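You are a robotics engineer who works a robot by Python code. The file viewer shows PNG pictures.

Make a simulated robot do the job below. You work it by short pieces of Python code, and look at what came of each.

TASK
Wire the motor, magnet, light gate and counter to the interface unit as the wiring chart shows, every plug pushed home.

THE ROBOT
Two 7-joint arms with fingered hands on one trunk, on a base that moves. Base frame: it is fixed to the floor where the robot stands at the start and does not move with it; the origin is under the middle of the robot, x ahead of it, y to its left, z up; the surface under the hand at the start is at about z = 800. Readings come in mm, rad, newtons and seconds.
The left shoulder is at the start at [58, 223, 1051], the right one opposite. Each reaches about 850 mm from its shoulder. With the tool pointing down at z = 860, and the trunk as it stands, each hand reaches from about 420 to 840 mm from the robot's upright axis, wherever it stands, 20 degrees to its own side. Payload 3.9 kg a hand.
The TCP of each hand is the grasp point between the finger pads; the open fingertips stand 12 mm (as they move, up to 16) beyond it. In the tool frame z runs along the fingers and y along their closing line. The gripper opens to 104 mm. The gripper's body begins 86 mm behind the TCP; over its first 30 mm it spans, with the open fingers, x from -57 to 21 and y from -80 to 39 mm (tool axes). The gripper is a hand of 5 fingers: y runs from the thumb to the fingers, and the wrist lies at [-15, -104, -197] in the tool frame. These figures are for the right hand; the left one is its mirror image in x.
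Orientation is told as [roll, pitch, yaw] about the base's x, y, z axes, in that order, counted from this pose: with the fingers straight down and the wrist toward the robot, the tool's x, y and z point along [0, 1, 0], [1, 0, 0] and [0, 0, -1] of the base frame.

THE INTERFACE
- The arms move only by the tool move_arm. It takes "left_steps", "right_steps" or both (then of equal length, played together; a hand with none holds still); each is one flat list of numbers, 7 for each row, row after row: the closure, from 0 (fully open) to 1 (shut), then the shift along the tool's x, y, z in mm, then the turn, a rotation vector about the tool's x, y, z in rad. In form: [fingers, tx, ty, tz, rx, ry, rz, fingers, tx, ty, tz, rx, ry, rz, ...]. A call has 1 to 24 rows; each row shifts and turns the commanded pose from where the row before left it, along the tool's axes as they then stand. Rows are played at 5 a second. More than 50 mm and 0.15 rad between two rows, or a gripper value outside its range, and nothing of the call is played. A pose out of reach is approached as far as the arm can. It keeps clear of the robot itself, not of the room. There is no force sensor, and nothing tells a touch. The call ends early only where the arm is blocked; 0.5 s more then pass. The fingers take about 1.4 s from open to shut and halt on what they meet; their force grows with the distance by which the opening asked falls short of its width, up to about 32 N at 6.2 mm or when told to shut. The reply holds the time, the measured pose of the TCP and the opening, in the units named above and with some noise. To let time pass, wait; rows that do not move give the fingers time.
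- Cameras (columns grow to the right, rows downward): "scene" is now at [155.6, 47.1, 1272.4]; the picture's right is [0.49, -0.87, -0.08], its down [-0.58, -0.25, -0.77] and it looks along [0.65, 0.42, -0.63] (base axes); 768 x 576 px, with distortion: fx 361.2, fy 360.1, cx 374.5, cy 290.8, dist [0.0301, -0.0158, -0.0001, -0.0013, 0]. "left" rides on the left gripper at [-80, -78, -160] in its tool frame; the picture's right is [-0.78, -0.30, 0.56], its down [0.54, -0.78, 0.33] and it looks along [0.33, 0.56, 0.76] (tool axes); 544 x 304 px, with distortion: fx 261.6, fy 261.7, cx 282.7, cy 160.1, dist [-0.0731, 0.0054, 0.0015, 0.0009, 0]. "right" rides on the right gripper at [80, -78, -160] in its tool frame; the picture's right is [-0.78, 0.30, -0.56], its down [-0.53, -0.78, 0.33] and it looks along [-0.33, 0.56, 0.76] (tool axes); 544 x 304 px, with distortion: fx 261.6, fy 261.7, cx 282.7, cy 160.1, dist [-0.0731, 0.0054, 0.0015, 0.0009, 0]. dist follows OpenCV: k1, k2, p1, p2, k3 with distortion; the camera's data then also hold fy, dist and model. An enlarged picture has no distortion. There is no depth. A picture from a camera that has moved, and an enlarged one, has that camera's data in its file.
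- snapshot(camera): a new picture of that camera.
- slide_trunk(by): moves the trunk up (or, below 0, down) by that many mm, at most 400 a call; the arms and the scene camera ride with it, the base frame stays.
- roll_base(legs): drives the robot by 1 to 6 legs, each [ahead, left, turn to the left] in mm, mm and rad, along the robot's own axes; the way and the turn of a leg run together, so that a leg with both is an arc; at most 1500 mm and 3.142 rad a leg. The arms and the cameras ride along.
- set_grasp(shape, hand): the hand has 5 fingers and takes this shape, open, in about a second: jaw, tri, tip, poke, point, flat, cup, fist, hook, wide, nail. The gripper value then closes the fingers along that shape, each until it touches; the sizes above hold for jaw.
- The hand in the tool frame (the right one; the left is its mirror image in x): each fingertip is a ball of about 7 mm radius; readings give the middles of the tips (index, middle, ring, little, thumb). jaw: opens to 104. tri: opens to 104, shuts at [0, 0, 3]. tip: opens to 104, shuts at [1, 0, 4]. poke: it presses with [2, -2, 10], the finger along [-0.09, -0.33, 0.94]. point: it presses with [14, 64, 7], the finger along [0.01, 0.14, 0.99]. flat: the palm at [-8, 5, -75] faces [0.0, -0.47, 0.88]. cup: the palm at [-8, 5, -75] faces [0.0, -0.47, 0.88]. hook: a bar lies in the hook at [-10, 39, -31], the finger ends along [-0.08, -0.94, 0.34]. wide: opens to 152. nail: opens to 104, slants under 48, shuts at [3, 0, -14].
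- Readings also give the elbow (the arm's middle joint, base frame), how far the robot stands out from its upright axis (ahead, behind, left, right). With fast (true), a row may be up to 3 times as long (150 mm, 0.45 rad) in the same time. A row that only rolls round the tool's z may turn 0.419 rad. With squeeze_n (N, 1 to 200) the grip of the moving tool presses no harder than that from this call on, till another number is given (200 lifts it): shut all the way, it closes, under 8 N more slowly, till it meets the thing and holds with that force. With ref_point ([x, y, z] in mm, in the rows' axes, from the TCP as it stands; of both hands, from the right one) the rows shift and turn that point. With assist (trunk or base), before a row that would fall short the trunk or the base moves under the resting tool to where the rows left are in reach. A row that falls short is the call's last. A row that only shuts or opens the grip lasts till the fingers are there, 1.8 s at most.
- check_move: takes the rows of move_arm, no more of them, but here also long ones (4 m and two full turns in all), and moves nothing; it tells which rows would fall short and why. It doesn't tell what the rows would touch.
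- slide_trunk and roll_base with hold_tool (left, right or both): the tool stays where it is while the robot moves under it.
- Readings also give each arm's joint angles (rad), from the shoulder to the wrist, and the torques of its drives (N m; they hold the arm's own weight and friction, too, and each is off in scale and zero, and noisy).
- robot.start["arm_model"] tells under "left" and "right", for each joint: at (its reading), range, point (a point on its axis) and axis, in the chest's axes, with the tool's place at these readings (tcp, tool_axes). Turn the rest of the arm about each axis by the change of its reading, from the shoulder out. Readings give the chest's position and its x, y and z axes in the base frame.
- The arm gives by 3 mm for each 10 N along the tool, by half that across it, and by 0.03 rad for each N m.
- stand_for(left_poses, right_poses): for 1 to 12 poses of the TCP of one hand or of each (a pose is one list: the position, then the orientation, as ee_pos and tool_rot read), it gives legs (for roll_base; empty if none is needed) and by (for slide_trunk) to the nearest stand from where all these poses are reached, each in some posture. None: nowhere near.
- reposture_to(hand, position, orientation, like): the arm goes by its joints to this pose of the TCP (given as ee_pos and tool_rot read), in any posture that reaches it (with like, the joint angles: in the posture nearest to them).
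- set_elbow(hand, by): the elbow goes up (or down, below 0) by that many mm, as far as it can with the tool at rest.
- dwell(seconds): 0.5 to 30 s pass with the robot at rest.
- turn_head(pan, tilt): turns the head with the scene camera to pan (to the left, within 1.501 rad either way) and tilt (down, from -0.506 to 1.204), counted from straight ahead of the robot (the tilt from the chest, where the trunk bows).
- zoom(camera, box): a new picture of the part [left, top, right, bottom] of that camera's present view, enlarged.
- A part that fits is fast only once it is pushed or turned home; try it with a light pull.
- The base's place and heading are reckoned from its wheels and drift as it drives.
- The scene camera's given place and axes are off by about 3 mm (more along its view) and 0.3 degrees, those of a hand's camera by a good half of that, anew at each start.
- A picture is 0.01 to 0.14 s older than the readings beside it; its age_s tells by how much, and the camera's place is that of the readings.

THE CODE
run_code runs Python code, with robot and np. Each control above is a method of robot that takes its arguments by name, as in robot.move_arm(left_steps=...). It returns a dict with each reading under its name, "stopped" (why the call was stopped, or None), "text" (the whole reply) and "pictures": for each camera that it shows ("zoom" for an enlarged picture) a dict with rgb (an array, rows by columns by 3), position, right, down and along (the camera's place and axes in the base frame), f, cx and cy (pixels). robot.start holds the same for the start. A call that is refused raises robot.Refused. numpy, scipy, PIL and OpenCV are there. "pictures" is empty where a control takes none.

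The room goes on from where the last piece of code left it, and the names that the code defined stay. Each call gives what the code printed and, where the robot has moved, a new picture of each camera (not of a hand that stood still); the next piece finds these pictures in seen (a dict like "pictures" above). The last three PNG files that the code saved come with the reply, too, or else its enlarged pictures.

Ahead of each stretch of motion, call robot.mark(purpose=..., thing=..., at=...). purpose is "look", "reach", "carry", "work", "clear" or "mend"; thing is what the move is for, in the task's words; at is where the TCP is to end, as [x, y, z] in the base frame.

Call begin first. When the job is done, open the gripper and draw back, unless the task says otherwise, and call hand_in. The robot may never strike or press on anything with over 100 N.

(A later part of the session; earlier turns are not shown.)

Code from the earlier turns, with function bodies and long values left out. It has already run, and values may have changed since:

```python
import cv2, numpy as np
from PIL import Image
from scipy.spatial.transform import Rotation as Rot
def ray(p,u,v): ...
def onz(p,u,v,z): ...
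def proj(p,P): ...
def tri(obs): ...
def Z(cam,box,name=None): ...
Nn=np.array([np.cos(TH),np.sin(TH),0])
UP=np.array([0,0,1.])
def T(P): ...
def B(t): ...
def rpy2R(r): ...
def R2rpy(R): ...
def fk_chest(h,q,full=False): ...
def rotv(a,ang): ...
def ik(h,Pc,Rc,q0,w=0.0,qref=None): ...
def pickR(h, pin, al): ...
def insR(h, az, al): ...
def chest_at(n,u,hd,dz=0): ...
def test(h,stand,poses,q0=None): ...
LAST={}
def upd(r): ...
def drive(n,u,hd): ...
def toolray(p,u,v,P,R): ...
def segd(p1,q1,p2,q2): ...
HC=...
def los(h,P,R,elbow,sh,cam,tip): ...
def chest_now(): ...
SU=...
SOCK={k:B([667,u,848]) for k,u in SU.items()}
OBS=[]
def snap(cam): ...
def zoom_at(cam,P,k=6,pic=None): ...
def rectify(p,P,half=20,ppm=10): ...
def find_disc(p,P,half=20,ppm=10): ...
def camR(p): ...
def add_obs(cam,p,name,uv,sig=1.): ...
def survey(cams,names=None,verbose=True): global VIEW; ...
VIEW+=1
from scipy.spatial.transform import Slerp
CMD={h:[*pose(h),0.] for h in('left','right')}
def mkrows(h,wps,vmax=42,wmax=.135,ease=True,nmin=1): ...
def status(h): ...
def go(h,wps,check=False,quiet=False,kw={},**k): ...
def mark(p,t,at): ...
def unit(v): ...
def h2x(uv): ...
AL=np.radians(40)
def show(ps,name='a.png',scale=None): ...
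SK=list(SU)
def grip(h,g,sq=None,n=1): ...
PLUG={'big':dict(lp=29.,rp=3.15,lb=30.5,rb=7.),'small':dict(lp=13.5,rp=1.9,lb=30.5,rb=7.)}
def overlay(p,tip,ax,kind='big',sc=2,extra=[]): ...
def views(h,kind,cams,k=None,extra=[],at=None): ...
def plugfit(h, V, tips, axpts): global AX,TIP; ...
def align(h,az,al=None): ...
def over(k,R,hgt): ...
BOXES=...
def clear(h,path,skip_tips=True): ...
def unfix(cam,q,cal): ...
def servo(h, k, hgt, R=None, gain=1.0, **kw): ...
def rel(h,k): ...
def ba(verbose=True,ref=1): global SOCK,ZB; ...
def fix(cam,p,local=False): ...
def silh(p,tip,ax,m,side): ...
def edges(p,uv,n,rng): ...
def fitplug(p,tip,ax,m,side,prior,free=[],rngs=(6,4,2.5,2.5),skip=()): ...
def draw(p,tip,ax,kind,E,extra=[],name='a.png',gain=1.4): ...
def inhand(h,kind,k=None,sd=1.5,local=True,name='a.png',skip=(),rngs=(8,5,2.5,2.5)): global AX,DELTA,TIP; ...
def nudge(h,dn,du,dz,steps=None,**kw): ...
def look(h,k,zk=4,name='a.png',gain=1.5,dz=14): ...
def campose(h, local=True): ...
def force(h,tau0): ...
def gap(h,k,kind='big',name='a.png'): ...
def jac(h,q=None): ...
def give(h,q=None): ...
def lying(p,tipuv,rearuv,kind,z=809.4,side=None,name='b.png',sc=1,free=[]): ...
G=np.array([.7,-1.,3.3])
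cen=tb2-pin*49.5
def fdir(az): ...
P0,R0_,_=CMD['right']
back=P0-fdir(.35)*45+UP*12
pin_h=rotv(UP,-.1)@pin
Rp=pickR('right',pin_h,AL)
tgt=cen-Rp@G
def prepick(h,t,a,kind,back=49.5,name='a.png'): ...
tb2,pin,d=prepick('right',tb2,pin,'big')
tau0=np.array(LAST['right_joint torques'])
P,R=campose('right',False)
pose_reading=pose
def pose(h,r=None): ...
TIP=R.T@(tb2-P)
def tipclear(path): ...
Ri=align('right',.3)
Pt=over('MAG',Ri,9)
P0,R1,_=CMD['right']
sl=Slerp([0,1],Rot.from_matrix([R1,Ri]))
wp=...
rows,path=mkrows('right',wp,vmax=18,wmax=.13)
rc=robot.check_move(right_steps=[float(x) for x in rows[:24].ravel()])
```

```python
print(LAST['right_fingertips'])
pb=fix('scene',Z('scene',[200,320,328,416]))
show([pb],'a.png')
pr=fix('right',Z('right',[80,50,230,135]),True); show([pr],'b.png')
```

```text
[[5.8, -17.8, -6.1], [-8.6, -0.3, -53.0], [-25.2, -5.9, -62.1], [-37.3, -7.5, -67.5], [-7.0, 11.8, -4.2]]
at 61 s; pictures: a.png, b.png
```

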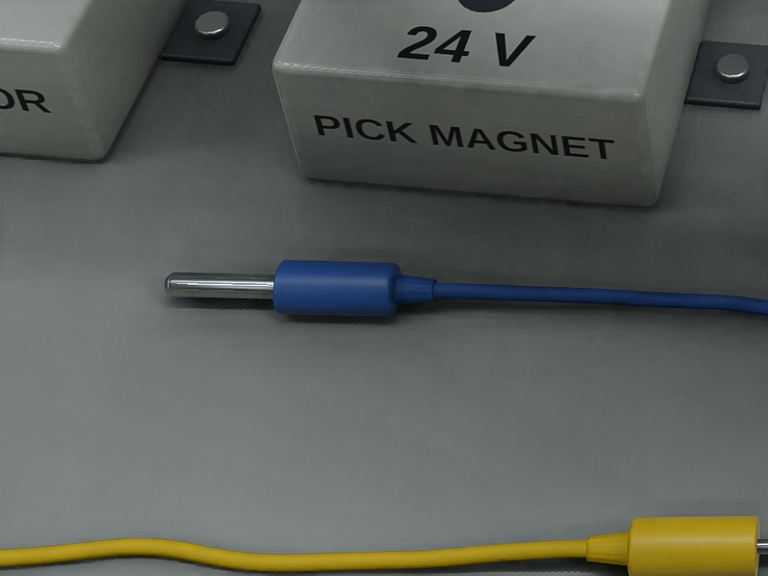

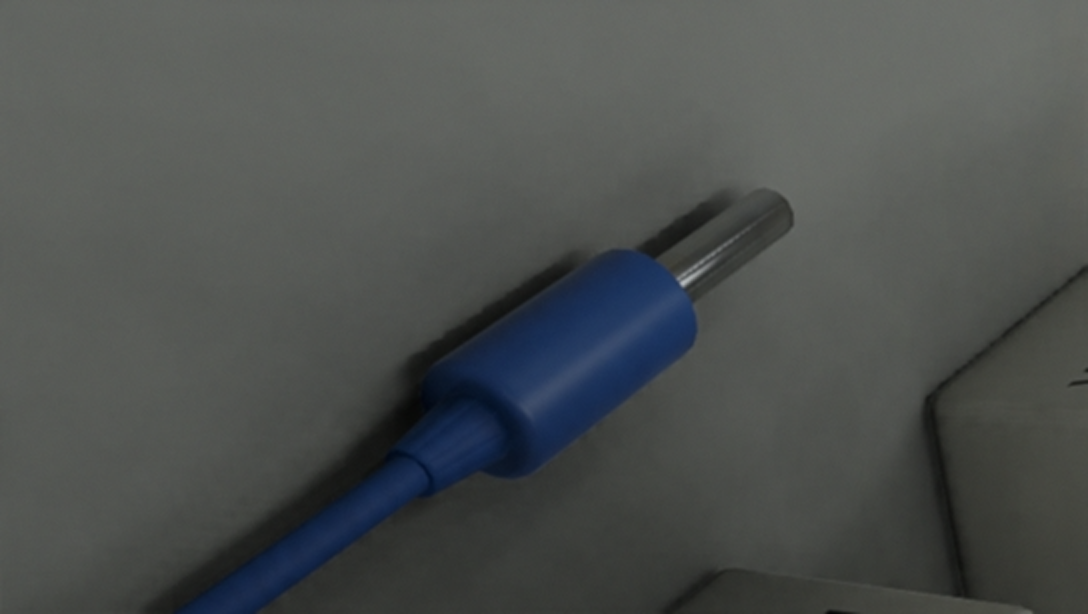

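```python
tb2,pin=lying(pb,(166,284),(435,291),'big')
print('box front',T(onz(pb,305,178,802.5)),T(onz(pb,650,206,802.5)),T(onz(pb,280,63,848.3)),T(onz(pb,635,91,848.3)))
P,R=pose('right')
ph=fix('scene',zoom_at('scene',P+R@[-15,10,-50],k=6))
im=cv2.resize(np.clip(ph['rgb']*1.6,0,255).astype('u1'),None,fx=2,fy=2)
for x,col in [(12,(255,0,0)),(-11,(0,255,0)),(-45,(0,200,255))]:
    for y in (20,30,40):
        pts=[(proj(ph,P+R@np.array([x,y,z]))*2).astype(int) for z in range(-100,-19,20)]
        for q in pts: cv2.circle(im,tuple(q),3,col,-1)
        cv2.polylines(im,[np.array(pts)],False,col,1); cv2.putText(im,f'{y}',tuple(pts[0]),0,.6,col,1)
Image.fromarray(im).save('a.png')
print(R.T@unit(P-ph['position']))
```

```text
tip [590.71 474.56 809.4 ] dir [-0.07  1.    0.  ] {0: (16, -0.33), 1: (10, -0.1), 2: (4, 0.11), 3: (5, -0.28), 4: (7, 0.03), 5: (4, -0.09)} 
box front [634.19 453.63 802.5 ] [633.81 357.28 802.5 ] [634.95 452.09 848.3 ] [634.68 357.8  848.3 ]
[-0.    0.03  1.  ]
at 61 s; pictures: b.png, a.png
```

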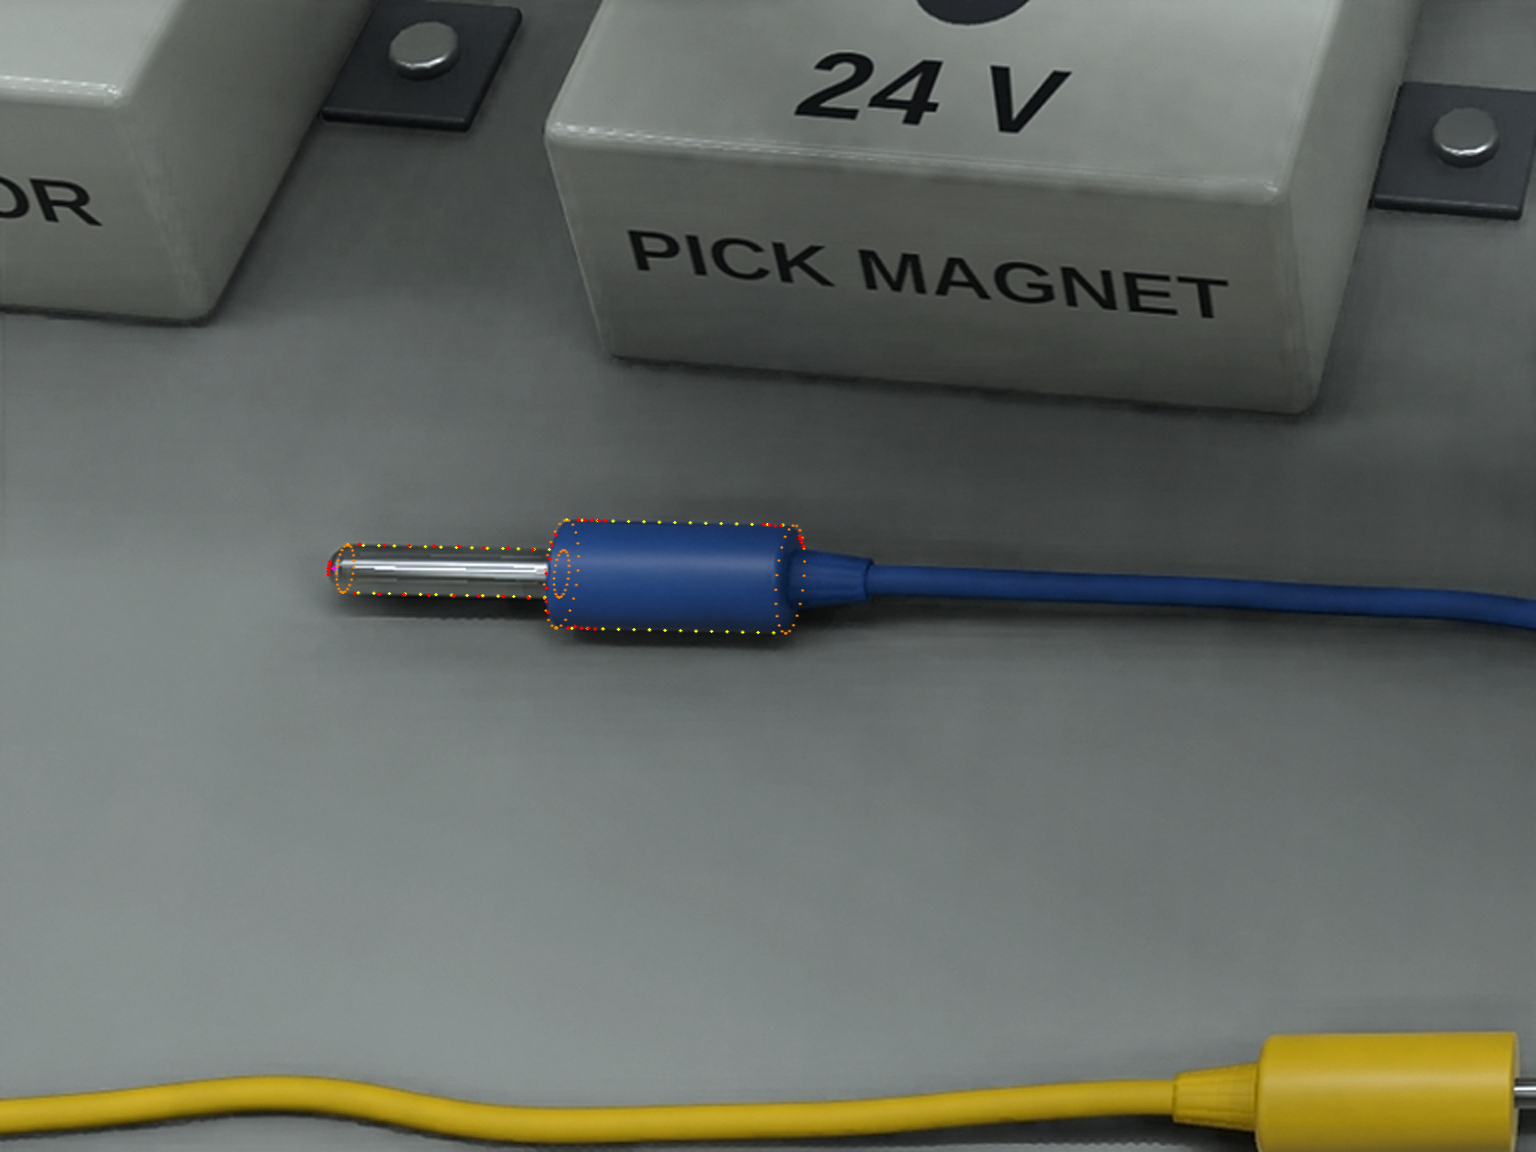

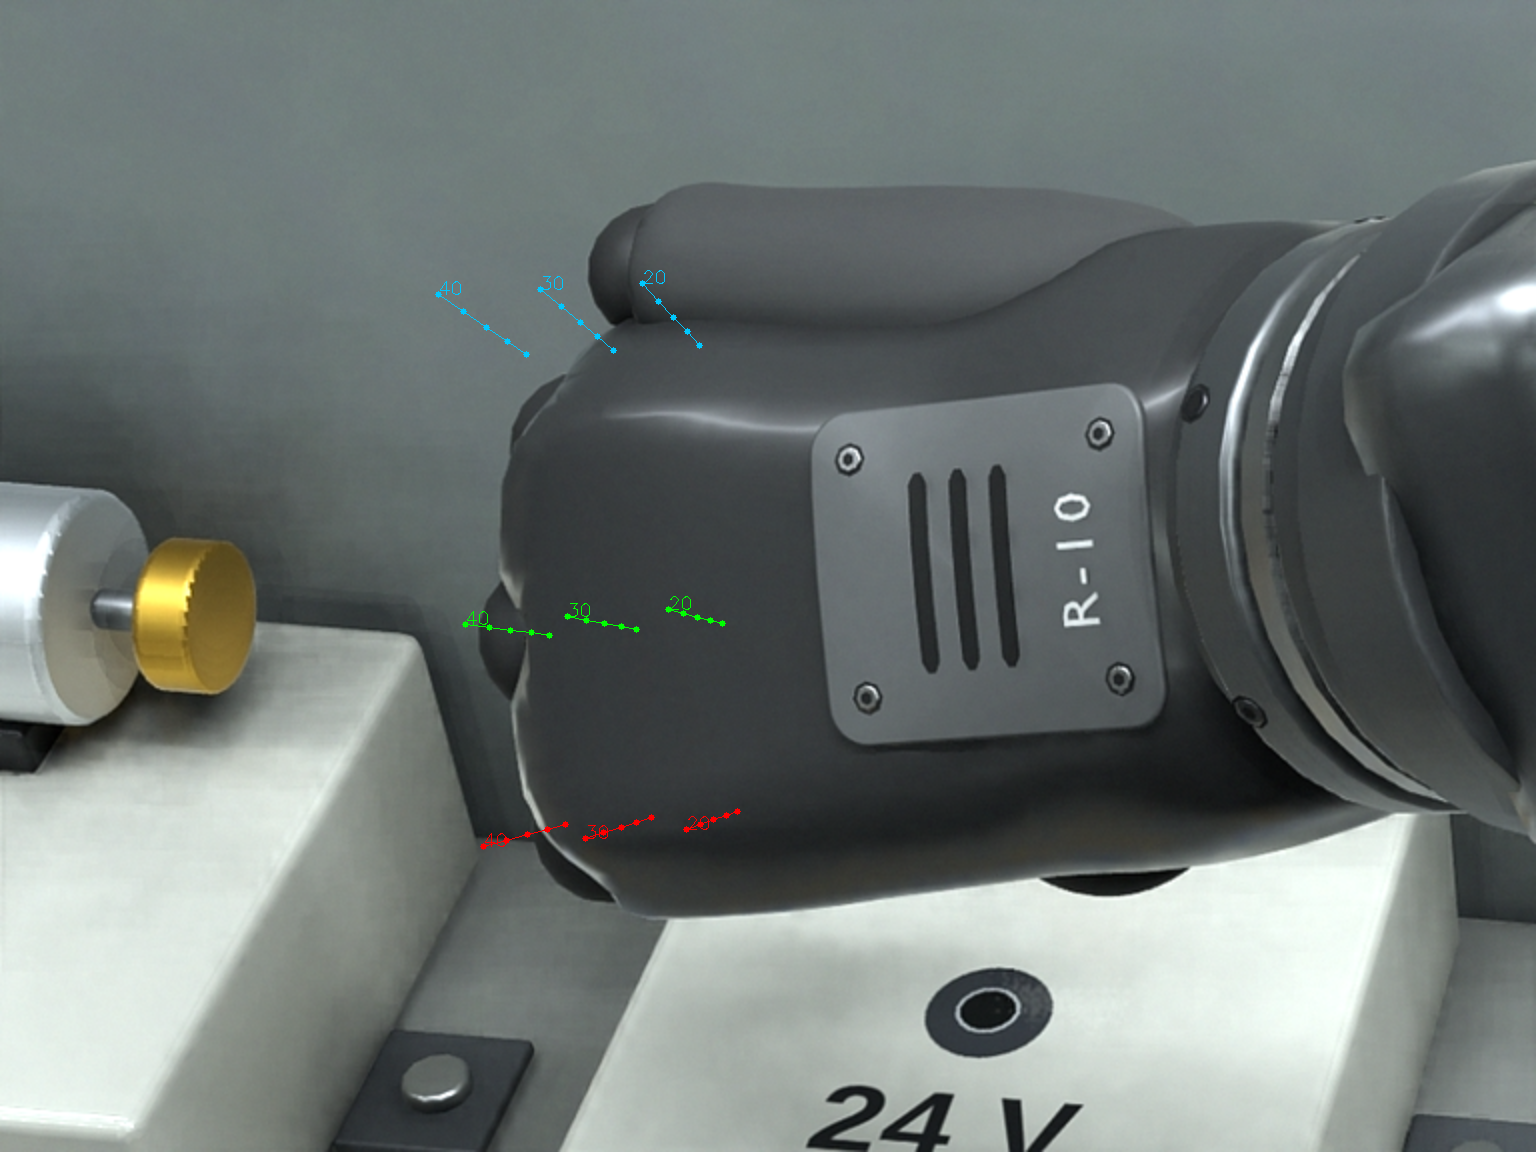

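```python
HC[6]=((-10,5,-32),(-42,5,-42),9); HC[7]=((-10,26,-47),(-44,20,-52),9); HC[8]=((-15,2,-88),(-15,-55,-150),38); HC[4]=((3,24,-15),(10,28,-33),8); HC[5]=((10,28,-33),(10,30,-80),9)
BOXES[2:7]=[(630,733,-60,305,0,848.6),(633.5,733,355,455,0,848.6),(635,733,510,610,0,848.6),(628,733,-215,-113,0,848.6),(626,733,-370,-268,0,848.6)]
cen=tb2-pin*47; pin_h=unit(B([.0,1,0])); Rp=pickR('right',pin_h,AL); tgt=cen-Rp@G
P0,R0_,_=CMD['right']; sl=Slerp([0,1],Rot.from_matrix([R0_,Rp]))
wp=[(B([620,412,915]),sl(.25).as_matrix(),.72),(B([590,422,880]),sl(.8).as_matrix(),.76),(tgt+UP*40-Nn*2,Rp,.78),(tgt+UP*8,Rp,.78)]
rows,path=mkrows('right',wp,vmax=25,wmax=.135); print(len(rows),clear('right',path),T(cen))
mark('mend','blue lead, second plug',tgt)
r=go('right',wp,vmax=25,wmax=.135)
print(LAST['right_fingertips'])
tb2,pin,d=prepick('right',tb2,pin,'big',back=47)
l1=zoom_at('left',cen+Nn*20+UP*20,k=4); show([l1],'b.png')
```

```text
19 (1.9, 18, 5, (633.5, 733, 355, 455, 0, 848.6)) [593.88 427.67 809.39]
right tcp [594.28 426.91 819.3 ] off cmd [-0.6   1.9  -0.17] rot off [-0. -0.  2.] w 20.0 q [ 1.41  0.45 -1.49  1.94 -2.71  1.21 -0.97] elbow [534. -16. 953.]
[[0.4, 16.1, 4.1], [-8.2, -3.3, -47.0], [-24.8, -7.2, -55.7], [-36.1, -8.2, -61.8], [0.6, -19.4, 3.2]]
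plug tip [589.59 474.22 809.56] dir [-0.11  0.99 -0.  ] {0: (15, 0.32), 1: (5, -1.23), 2: (4, -0.57), 3: (1, 2.25), 4: (7, -0.4), 5: (4, -0.15)}
grasp point - pinch [ 1.69 -2.03 -7.46]
at 66 s; pictures: scene, right, a.png, b.png
```

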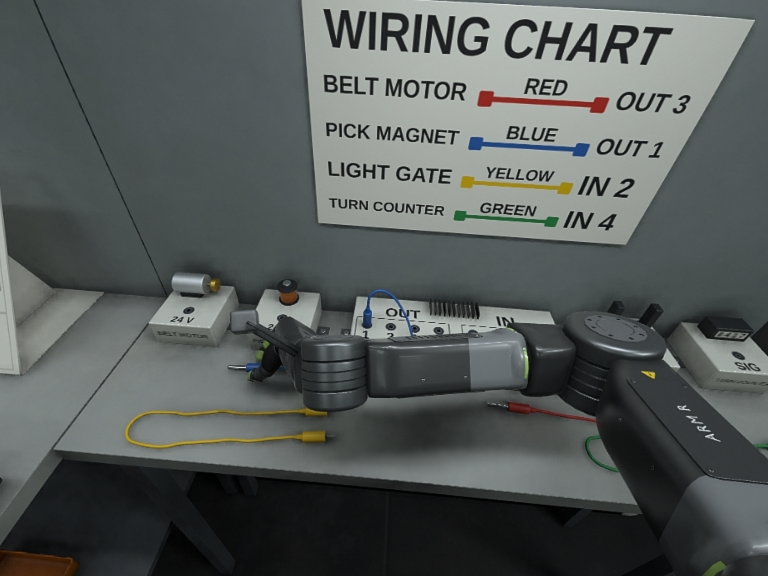

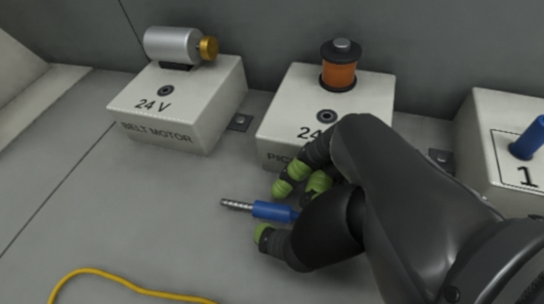

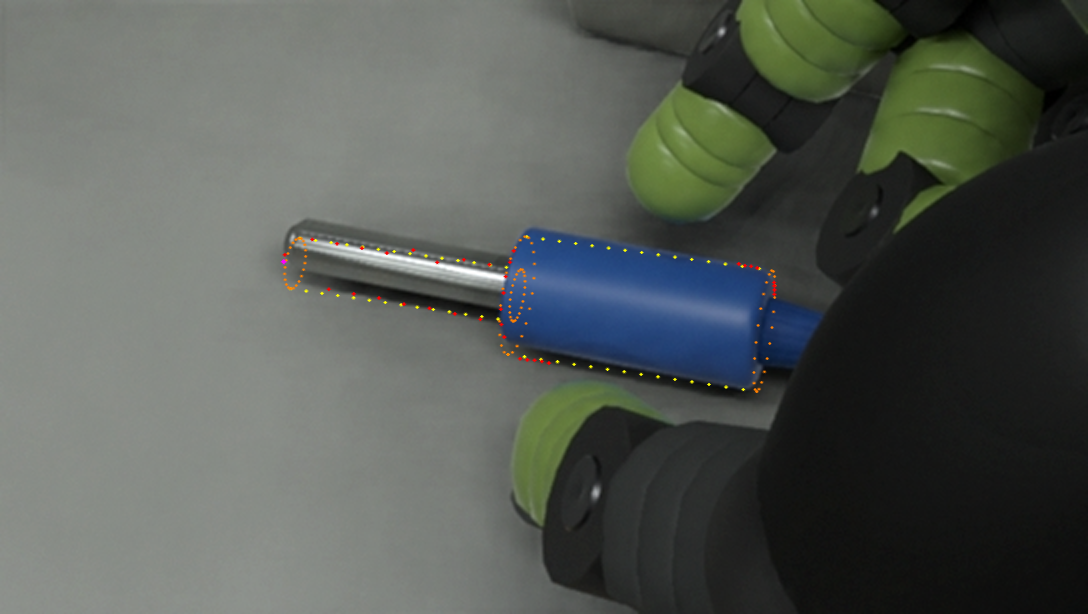

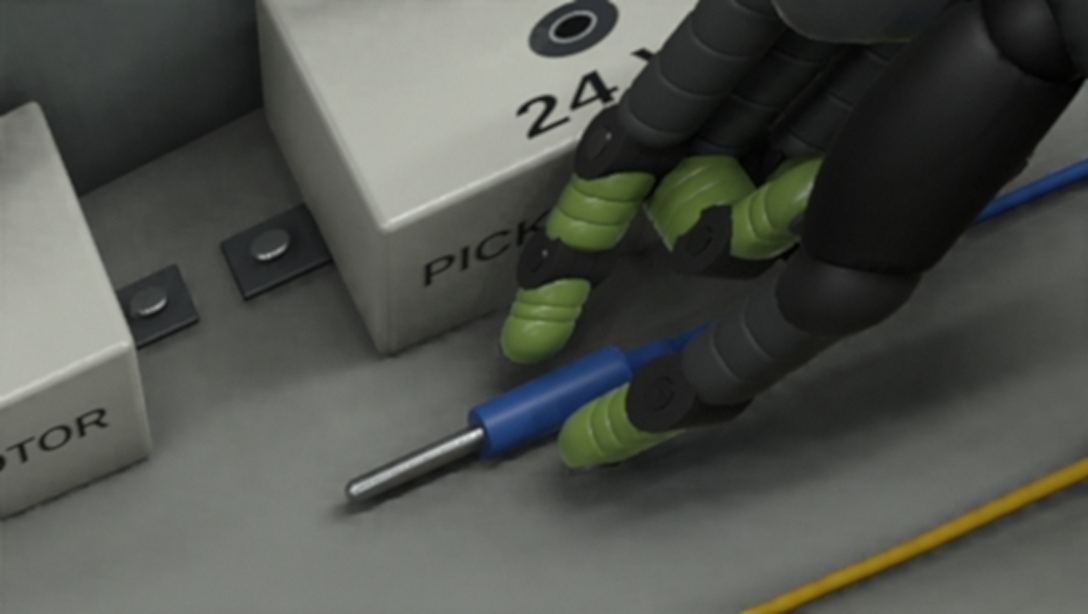

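```python
def coarse(p,tip,ax,m,side,piv=None,sh=3.,rot=.13,al=3.):
    im=cv2.GaussianBlur(p['rgb'].astype('f4'),(0,0),.9); lum=im.mean(2); ch=im-lum[...,None]
    v=unit(tip-p['position']); a=unit(np.cross(ax,v)); piv=m['lp']+17 if piv is None else piv; c=tip-ax*piv
    uv0,n,tag=silh(p,tip,ax,m,side); c2=proj(p,c); e1=proj(p,c+ax)-c2; e2=proj(p,c+a)-c2; sc=np.linalg.norm(e2); sgn=np.sign(e1[0]*e2[1]-e1[1]*e2[0]); fs=np.linalg.norm(e1)/sc
    best=(-1,)
    def samp(I,Q): return cv2.remap(I,Q[...,0].astype('f4'),Q[...,1].astype('f4'),cv2.INTER_LINEAR)
    S=np.array([(s_,l_) for s_ in np.arange(-sh,sh+.01,.25) for l_ in np.arange(-al,al+.01,.35)])
    for th in np.arange(-rot,rot+1e-6,.008):
        t=th*sgn/fs; M=np.array([[np.cos(t),-np.sin(t)],[np.sin(t),np.cos(t)]]); uv=c2+(uv0-c2)@M.T
        Q=uv[None]+(S[:,:1]*e2+S[:,1:]*e1)[:,None]
        gc=np.linalg.norm(samp(ch,Q+1.3*n)-samp(ch,Q-1.3*n),axis=2); gl=np.minimum(np.abs(samp(lum,Q+1.3*n)-samp(lum,Q-1.3*n)),14)
        score=np.minimum(gc[:,np.isin(tag,(1,2,4))],25).sum(1)+gl[:,np.isin(tag,(0,3))].sum(1)*.8
        j=score.argmax()
        if score[j]>best[0]: best=(score[j],th,*S[j])
    _,th,s_,l_=best; ax2=unit(ax+a*th); return c+a*s_+ax*l_+ax2*piv,ax2
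_fit0=fitplug
def fitplug(p,tip,ax,m,side,prior,free=[],rngs=None,skip=()):
    tip,ax=coarse(p,np.array(tip),unit(ax),m,side)
    return _fit0(p,tip,ax,m,side,prior,free,(3,2.5,2.5),skip)
tb2,pin,d=prepick('right',tb2,pin,'big',back=47)
tau0=np.array(LAST['right_joint torques'])
r=nudge('right',1.3,-.5,-10.5,vmax=5,ease=False)
print('F',force('right',tau0)); P,R=pose('right'); print(T(P+R@G))
r=grip('right',1.,8); status('right'); print(LAST['right_fingertips'])
P,R=pose('right'); TIP=R.T@(tb2-P); AX=R.T@pin
inhand('right','big',sd=4,name='b.png')
mark('carry','blue lead, second plug to the magnet',Pt)
r=nudge('right',-2,0,24,vmax=8); print(LAST['right_fingertips'])
inhand('right','big',sd=4,name='c.png')
```

```text
plug tip [592.27 474.72 809.47] dir [-0.07  1.   -0.  ] {0: (16, -0.2), 1: (10, 0.23), 2: (4, -0.17), 3: (5, -0.08), 4: (7, -0.14), 5: (4, -0.08)}
grasp point - pinch [ 2.37 -1.72 -7.74]
right tcp [593.59 425.23 811.59] off cmd [-2.59  0.72  2.62] rot off [ 3. -2.  2.] w 21.4 q [ 1.39  0.45 -1.5   1.93 -2.73  1.2  -0.97] elbow [531. -16. 948.]
F [ 0.41 -2.33 -1.41]
[592.5  427.93 809.52]
right tcp [593.33 426.15 811.45] off cmd [-2.85  1.64  2.48] rot off [ 2. -0. -3.] w 8.4 q [ 1.39  0.45 -1.5   1.93 -2.73  1.2  -0.97] elbow [531. -16. 948.]
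[[0.9, 12.4, 4.2], [-9.1, -3.2, -48.2], [-24.8, -7.2, -55.7], [-36.1, -8.2, -61.8], [0.8, -14.5, 3.2]]
TIP [34.51 -6.19 35.58] slant 42.8 side -6.4 tip to pinch 46.6 axis off pinch [-0.36  0.09  0.41] {0: (9, 0.31), 1: (10, -0.31), 2: (1, -0.13), 3: (3, 0.01), 4: (7, 0.07), 5: (2, 0.3)}
right tcp [593.11 423.08 832.54] off cmd [-1.07 -1.43 -0.43] rot off [-4.  1.  2.] w 10.0 q [ 1.43  0.46 -1.48  1.96 -2.67  1.23 -0.99] elbow [535. -15. 963.]
[[0.8, 11.2, 4.0], [-9.1, -3.4, -56.8], [-25.5, -5.0, -64.1], [-36.6, -6.1, -69.1], [1.0, -13.5, 3.5]]
TIP [34.96 -5.72 33.43] slant 40.5 side -4.5 tip to pinch 45.4 axis off pinch [-0.34 -1.03  0.27] {0: (16, 0.28), 1: (10, -0.31), 2: (4, -0.41), 3: (5, -0.55), 4: (7, -0.09), 5: (4, -0.02)}
at 70 s; pictures: scene, right, a.png, b.png, c.png
```

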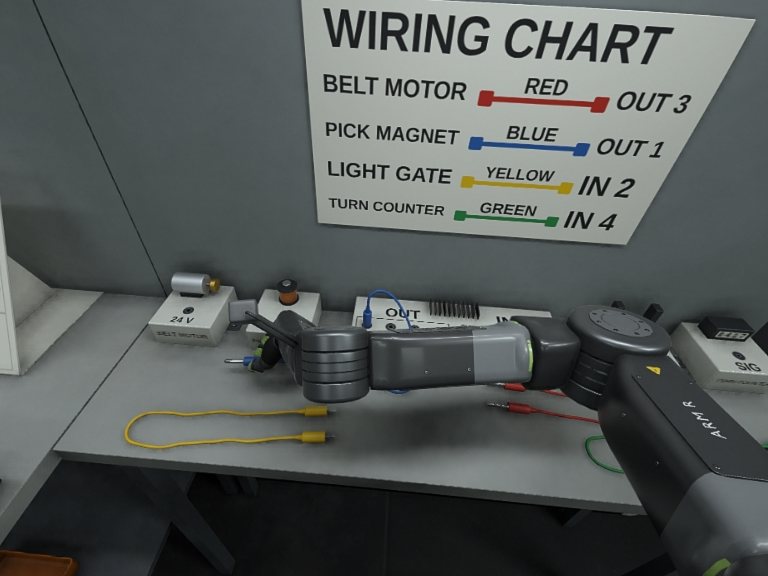

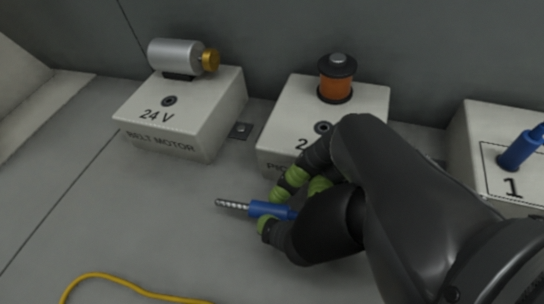

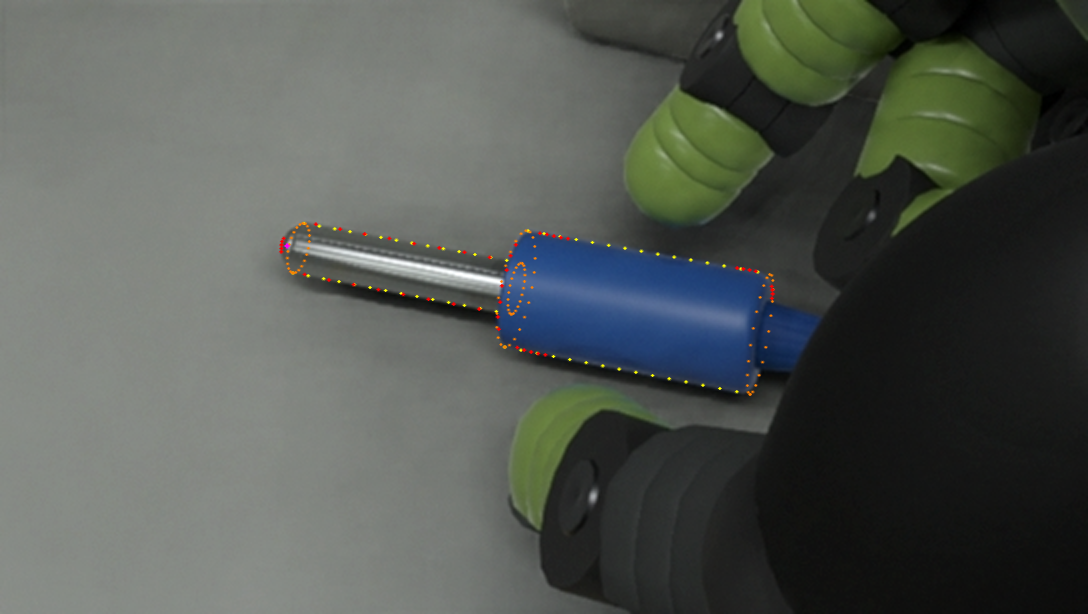

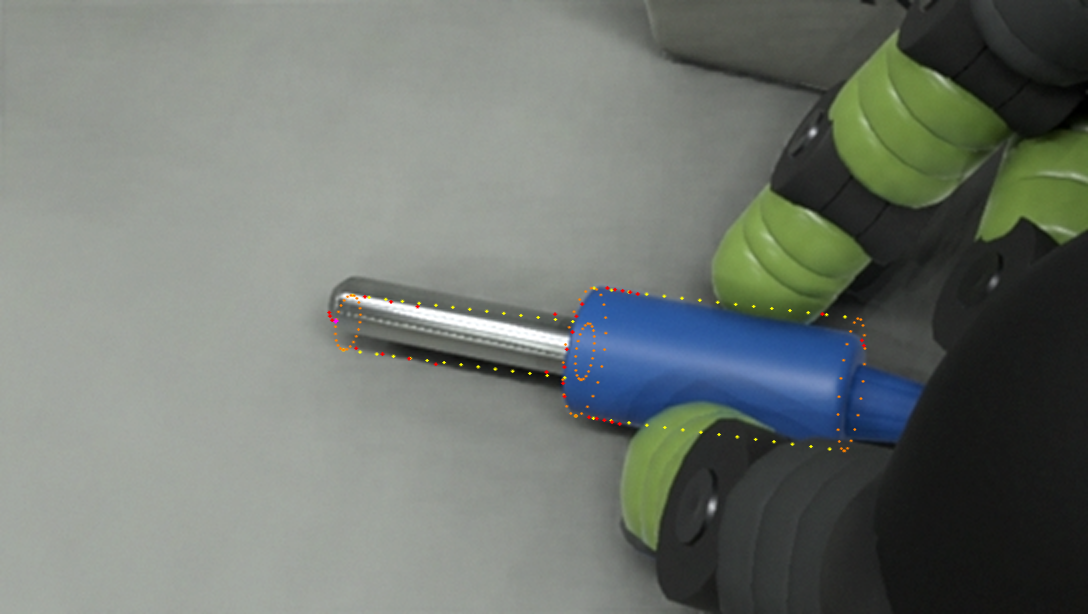

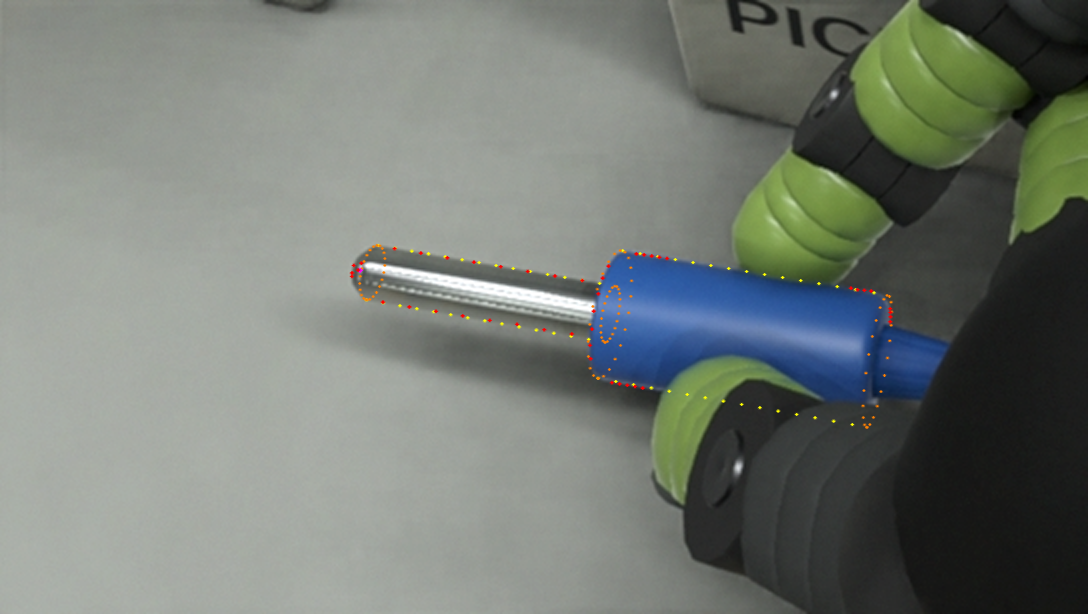

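```python
Ri=align('right',.3); Pt=over('MAG',Ri,9)
P0,R1,_=CMD['right']; sl=Slerp([0,1],Rot.from_matrix([R1,Ri]))
wp=[(B([592,422,865]),sl(.08).as_matrix(),1.),(B([598,420,900]),sl(.4).as_matrix(),1.),(B([632,410,922]),sl(.8).as_matrix(),1.),(Pt+UP*9,Ri,1.),(Pt,Ri,1.)]
rows,path=mkrows('right',wp,vmax=18,wmax=.13)
print(len(rows),clear('right',path[1:]),tipclear(path[:-3]))
r=go('right',wp,vmax=18,wmax=.13); print(LAST['right_fingertips'])
survey(['right'],['MAG','MOT','OUT2','OUT3'],verbose=False); ba(False)
inhand('right','big','MAG',sd=2)
```

```text
20 (19.0, 18, 0, (695, 730, 385, 425, 0, 892)) (23.8, 16, (633.5, 733, 355, 455, 0, 848.6))
right tcp [663.94 405.71 906.57] off cmd [-0.26 -0.44  0.27] rot off [-4.  3. -4.] w 10.8 q [ 2.13  0.47 -2.11  1.83 -2.57  0.37 -2.71] elbow [ 530.  -23. 1158.]
[[0.8, 11.2, 4.0], [-8.2, -2.5, -55.7], [-24.9, -6.0, -61.7], [-36.4, -6.1, -66.9], [2.4, -12.5, 3.1]]
(11, 'right') 2 off [ 0.05 -0.57 -0.04  0.85  0.7   0.73] maxres 0.02
(12, 'right') 1 off [ 0.81  0.14  0.15 -0.22  1.3  -0.24] maxres 0.02
TIP [36.51 -0.57 33.07] slant 38.2 side 1.6 tip to pinch 45.7 axis off pinch [-0.97 -1.22  1.3 ] {0: (16, -0.29), 1: (10, 0.53), 2: (4, 0.01), 3: (5, -0.03), 4: (7, -0.09), 5: (4, -0.11)}
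tip-socket (local) [-2.89  4.41  9.83] lean [-4.25  4.97] delta [0.31 0.31 1.03]
at 74 s; pictures: scene, right, a.png
```

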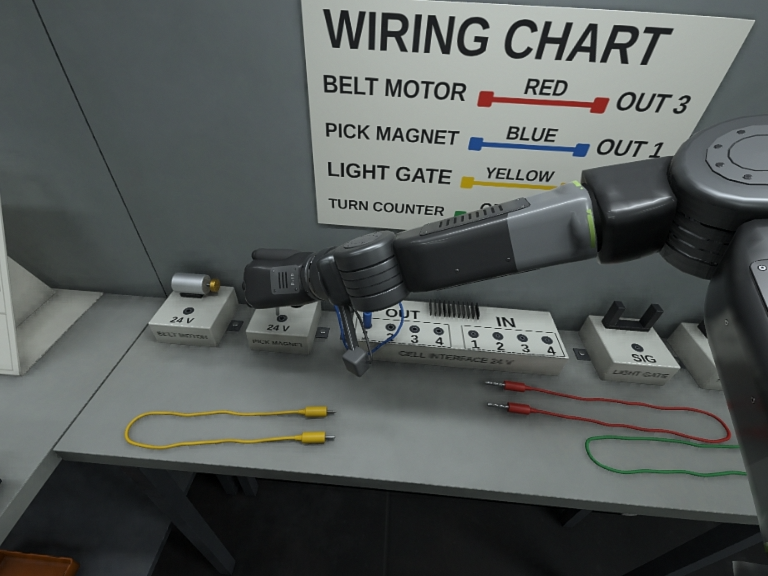

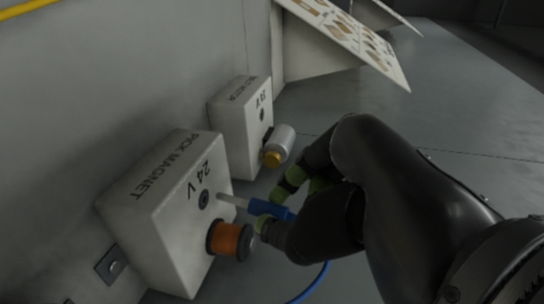

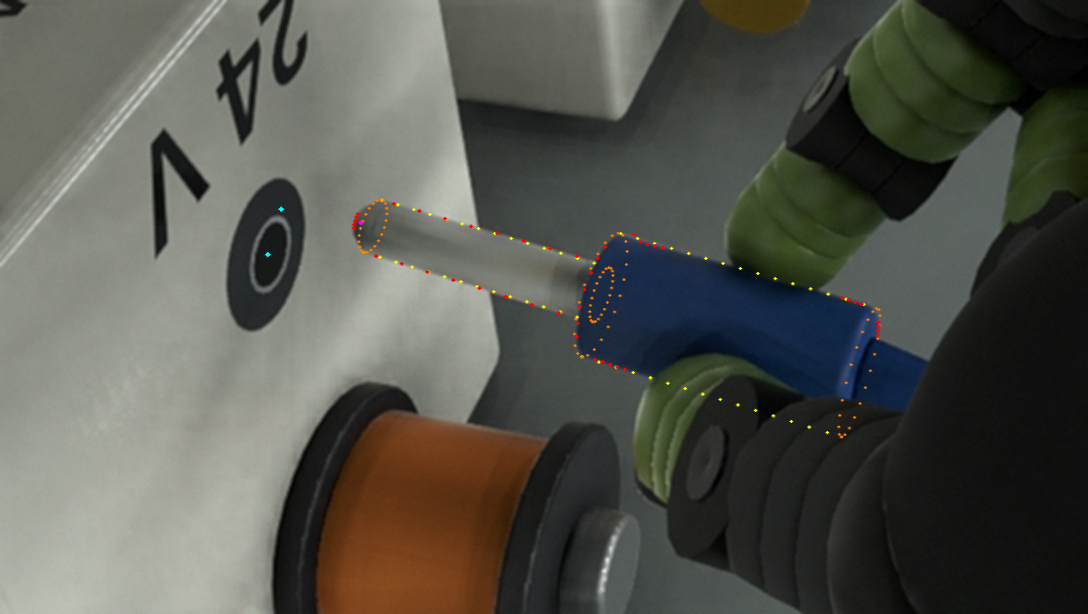

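```python
P,R=pose('right')
ps=fix('scene',zoom_at('scene',SOCK['MAG']+UP*5,k=6)); im=overlay(ps,P+R@TIP+DELTA,R@AX,'big',extra=[SOCK['MAG']]); Image.fromarray(im[380:780,500:1040]).resize((1080,800),Image.LANCZOS).save('a.png')
show([Z('scene',[250,250,450,400])],'b.png')
```

```text
at 74 s; pictures: a.png, b.png
```

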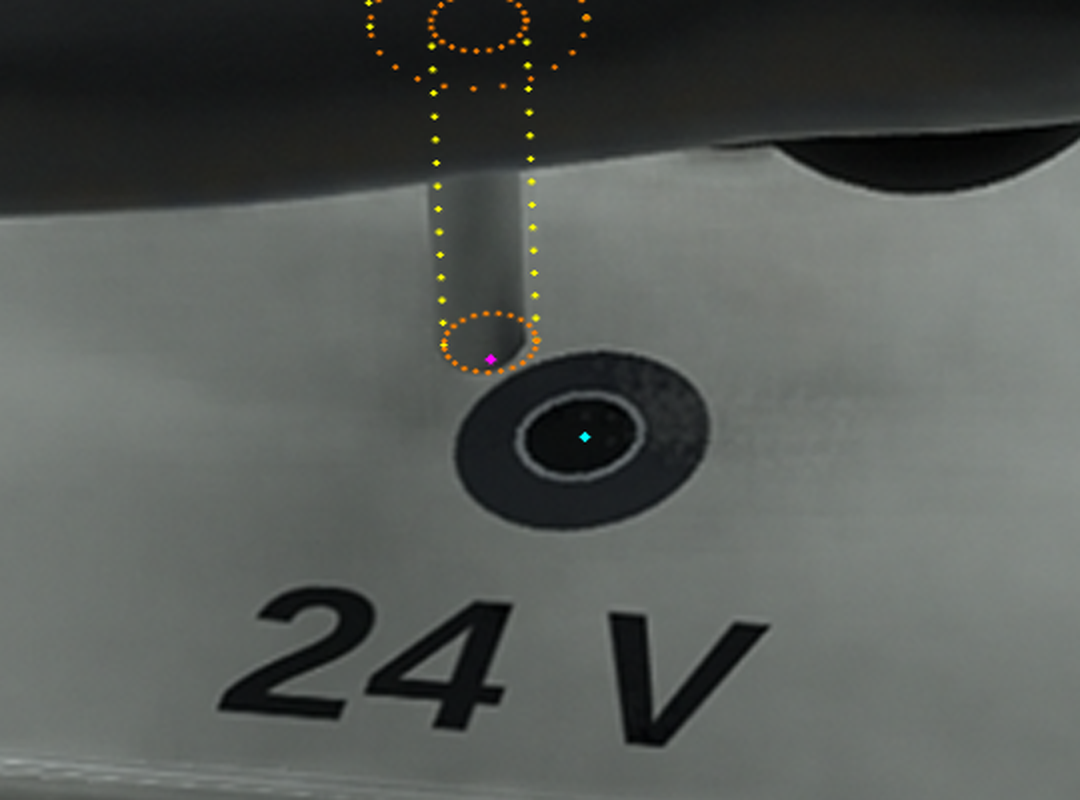

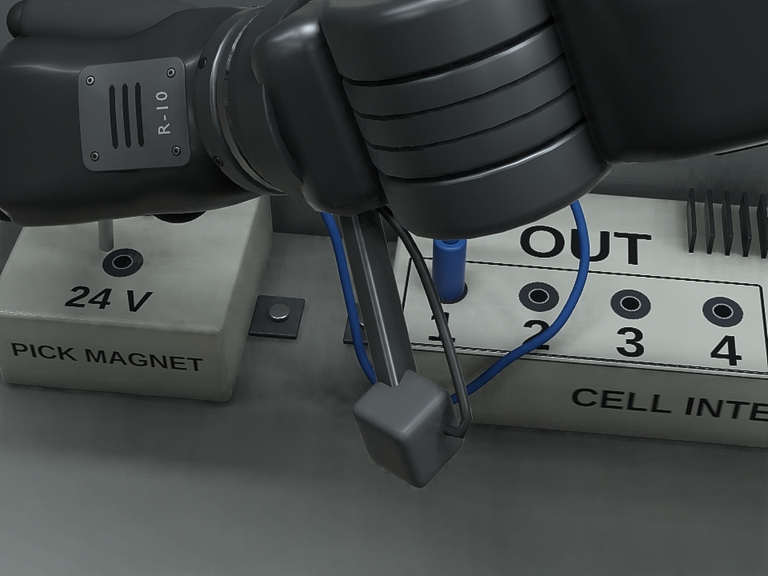

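```python
def status(h):
    P,R=pose(h); print(h,'tcp',T(P),'off cmd',T(P-CMD[h][0]),'rot off',(Rot.from_matrix(R@CMD[h][1].T).as_rotvec()*1000).round(),'w',LAST[h+'_grip_width'],'q',np.array(LAST[h+'_joint angles']),'elbow',T(LAST[h+'_elbow']).round())
def centre(h,k,hgt,upright=True,bias=(0,0,0),**kw):
    P,Rm=pose(h); Pc,Rc,g=CMD[h]; a=Rm@AX; v=np.cross(a,-UP); s_=np.linalg.norm(v)
    Rn=(rotv(v,np.arcsin(s_)) if upright else np.eye(3))@Rc
    err=P+Rm@TIP+DELTA-(Pc+Rc@TIP)
    return go(h,[(SOCK[k]+UP*hgt+B(bias)-Rn@TIP-err,Rn,g)],**kw)
r=centre('right','MAG',3.5,vmax=4,wmax=.05,bias=(0,-.3,0))
survey(['right'],['MAG','MOT'],verbose=False); ba(False)
inhand('right','big','MAG',sd=2)
```

```text
right tcp [664.14 405.96 899.35] off cmd [ 0.7   0.25 -0.58] rot off [ 2.  2. -3.] w 11.4 q [ 2.15  0.42 -2.15  1.84 -2.58  0.44 -2.75] elbow [ 528.   -8. 1168.]
(12, 'right') 1 off [ 0.73  0.17  0.14 -0.28  1.21 -0.25] maxres 0.01
(13, 'right') 2 off [ 0.27 -0.11  0.19  0.19  0.18 -0.27] maxres 0.02
TIP [36.59 -2.14 32.23] slant 37.5 side -0.7 tip to pinch 45.8 axis off pinch [-0.54 -0.87  0.69] {0: (16, -0.08), 1: (10, 0.18), 2: (4, 0.43), 3: (2, -0.03), 4: (7, -0.11), 5: (4, -0.02)}
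tip-socket (local) [ 0.58 -0.96  2.32] lean [ 0.15 -2.1 ] delta [0.   0.33 0.22]
at 75 s; pictures: scene, right, a.png
```

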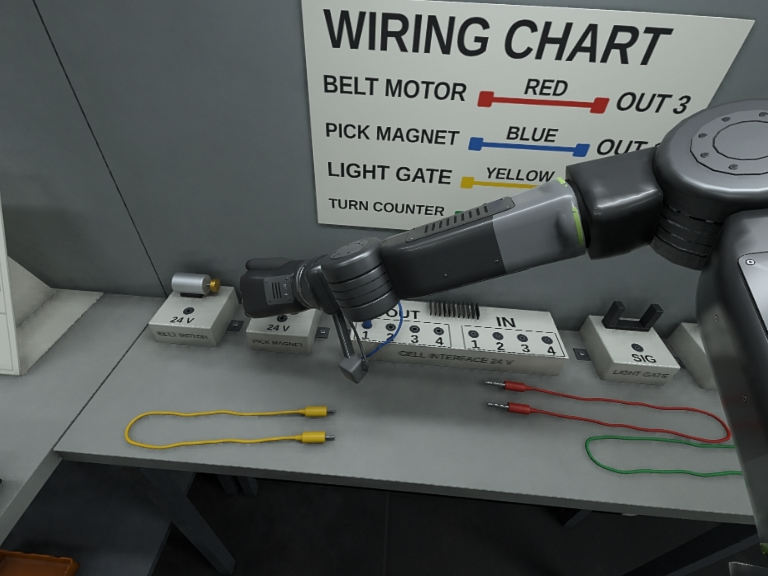

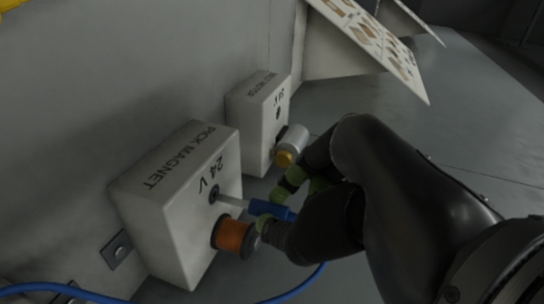

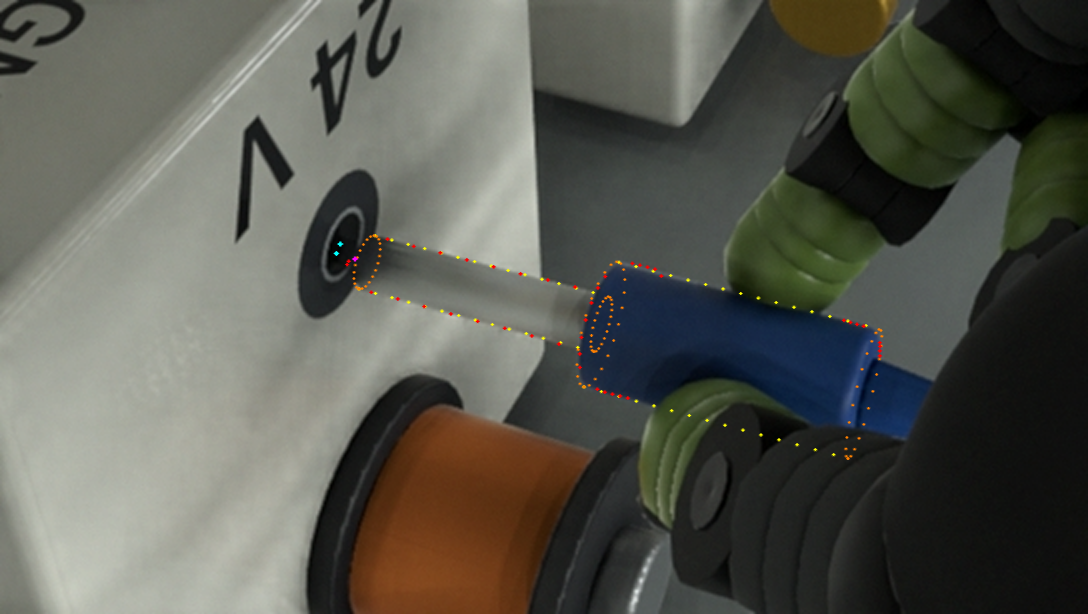

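```python
mark('work','blue lead, second plug into the magnet',over('MAG',CMD['right'][1],-29))
tau0=np.array(LAST['right_joint torques'])
P0,R1,g=CMD['right']
r=go('right',[(P0+B([-.5,.7,-1.5]),R1,1.),(P0+B([-.5,.6,-6]),R1,1.),(P0+B([-.3,-.6,-17]),R1,1.)],vmax=3.5,ease=False)
def state(h,k,name='a.png',names=None):
    survey([h],names or [x for x in SK if abs(SU[x]-SU[k])<260 and x!=k],verbose=False)
    if any(o['view']==VIEW for o in OBS): ba(False)
    P,R=campose(h,True); ft=np.array(LAST[h+'_fingertips']); g=P+R@((ft[0]+ft[4])/2); d=g-SOCK[k]; f=unit(R[:,2]*[1,1,0])
    print('pinch rel socket',T(d),'along fingers %.1f'%(d@f),'tips',ft[0],ft[4],'F',force(h,tau0))
    return look(h,k,zk=3.6,dz=22,name=name)
p=state('right','MAG')
```

```text
right tcp [662.49 405.86 885.47] off cmd [-0.64  0.75  2.54] rot off [ 6.  0. -3.] w 9.7 q [ 2.1   0.43 -2.13  1.84 -2.63  0.47 -2.73] elbow [ 534.   -8. 1149.]
(13, 'right') 2 off [ 0.33 -0.08  0.2   0.12  0.3  -0.26] maxres 0.02
(14, 'right') 1 off [-0.29 -0.13 -0.02  0.39 -0.84 -0.14] maxres 0.01
pinch rel socket [-2.37  1.52 33.66] along fingers -1.9 tips [ 0.8 11.2  4. ] [  0.1 -11.4   3.5] F [ 1.31  2.36 -4.63]
at 77 s; pictures: scene, right, a.png
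```

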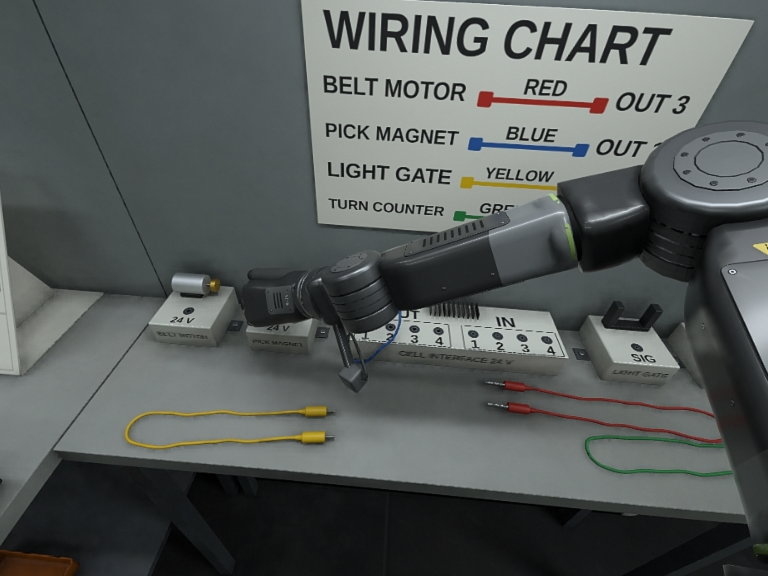

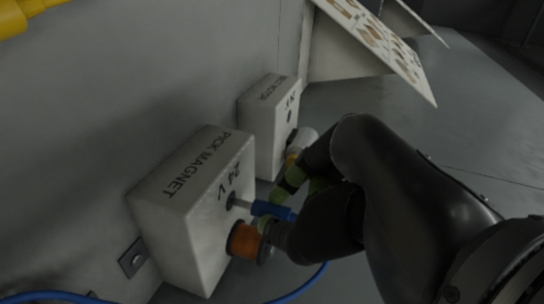

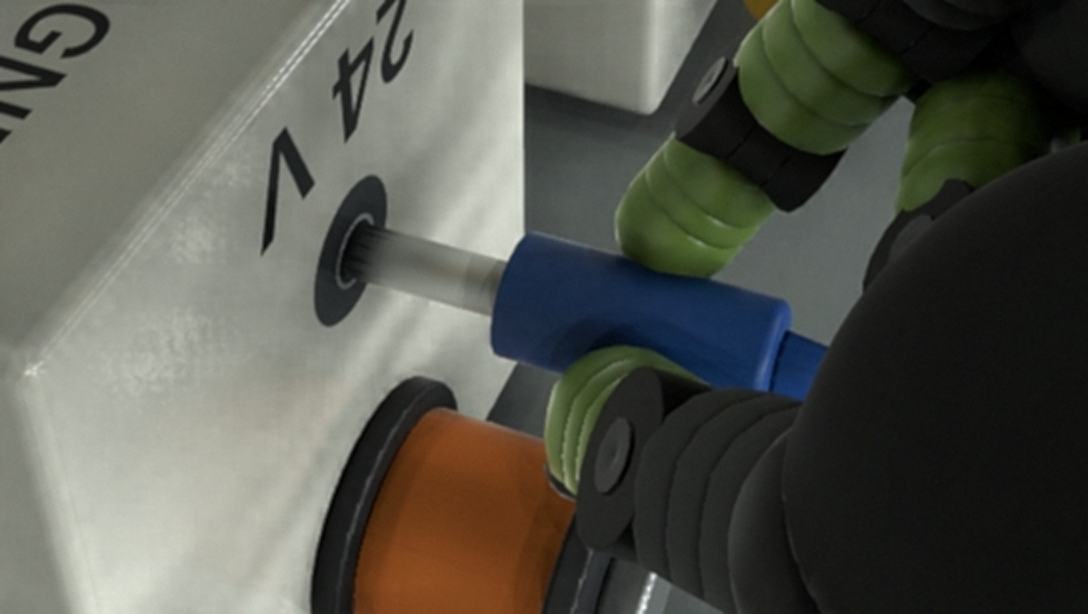

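```python
P0,R1,g=CMD['right']
r=go('right',[(P0+B([.5,0,2.5]),R1,.85),(P0+B([2.0,-.1,6]),R1,.83),(P0+B([3.2,-.2,10.5]),R1,.83)],nmin=3,vmax=6,ease=False)
P,R=campose('right',True); print(T(P+R@G-SOCK['MAG']))
r=grip('right',1.,30); status('right')
tau0=np.array(LAST['right_joint torques'])
p=state('right','MAG'); print('give',give('right'))
```

```text
right tcp [666.54 404.79 894.48] off cmd [ 0.21 -0.12  1.04] rot off [ 3.  1. -4.] w 16.1 q [ 2.13  0.42 -2.15  1.83 -2.6   0.44 -2.75] elbow [ 530.  -10. 1160.]
[ 1.46 -0.58 42.76]
right tcp [666.86 405.04 894.52] off cmd [0.53 0.13 1.08] rot off [ 4.  1. -4.] w 7.8 q [ 2.13  0.42 -2.15  1.83 -2.6   0.44 -2.75] elbow [ 530.   -8. 1160.]
(14, 'right') 1 off [-0.23 -0.12 -0.01  0.35 -0.66 -0.12] maxres 0.01
(15, 'right') 1 off [-0.44 -0.11 -0.02  0.32 -1.27 -0.21] maxres 0.02
pinch rel socket [ 1.51 -0.1  42.5 ] along fingers 1.4 tips [ 1.8 10.2  3.7] [ -0.1 -11.3   2.7] F [0. 0. 0.]
give [0.11 0.16 0.52]
at 79 s; pictures: scene, right, a.png
```

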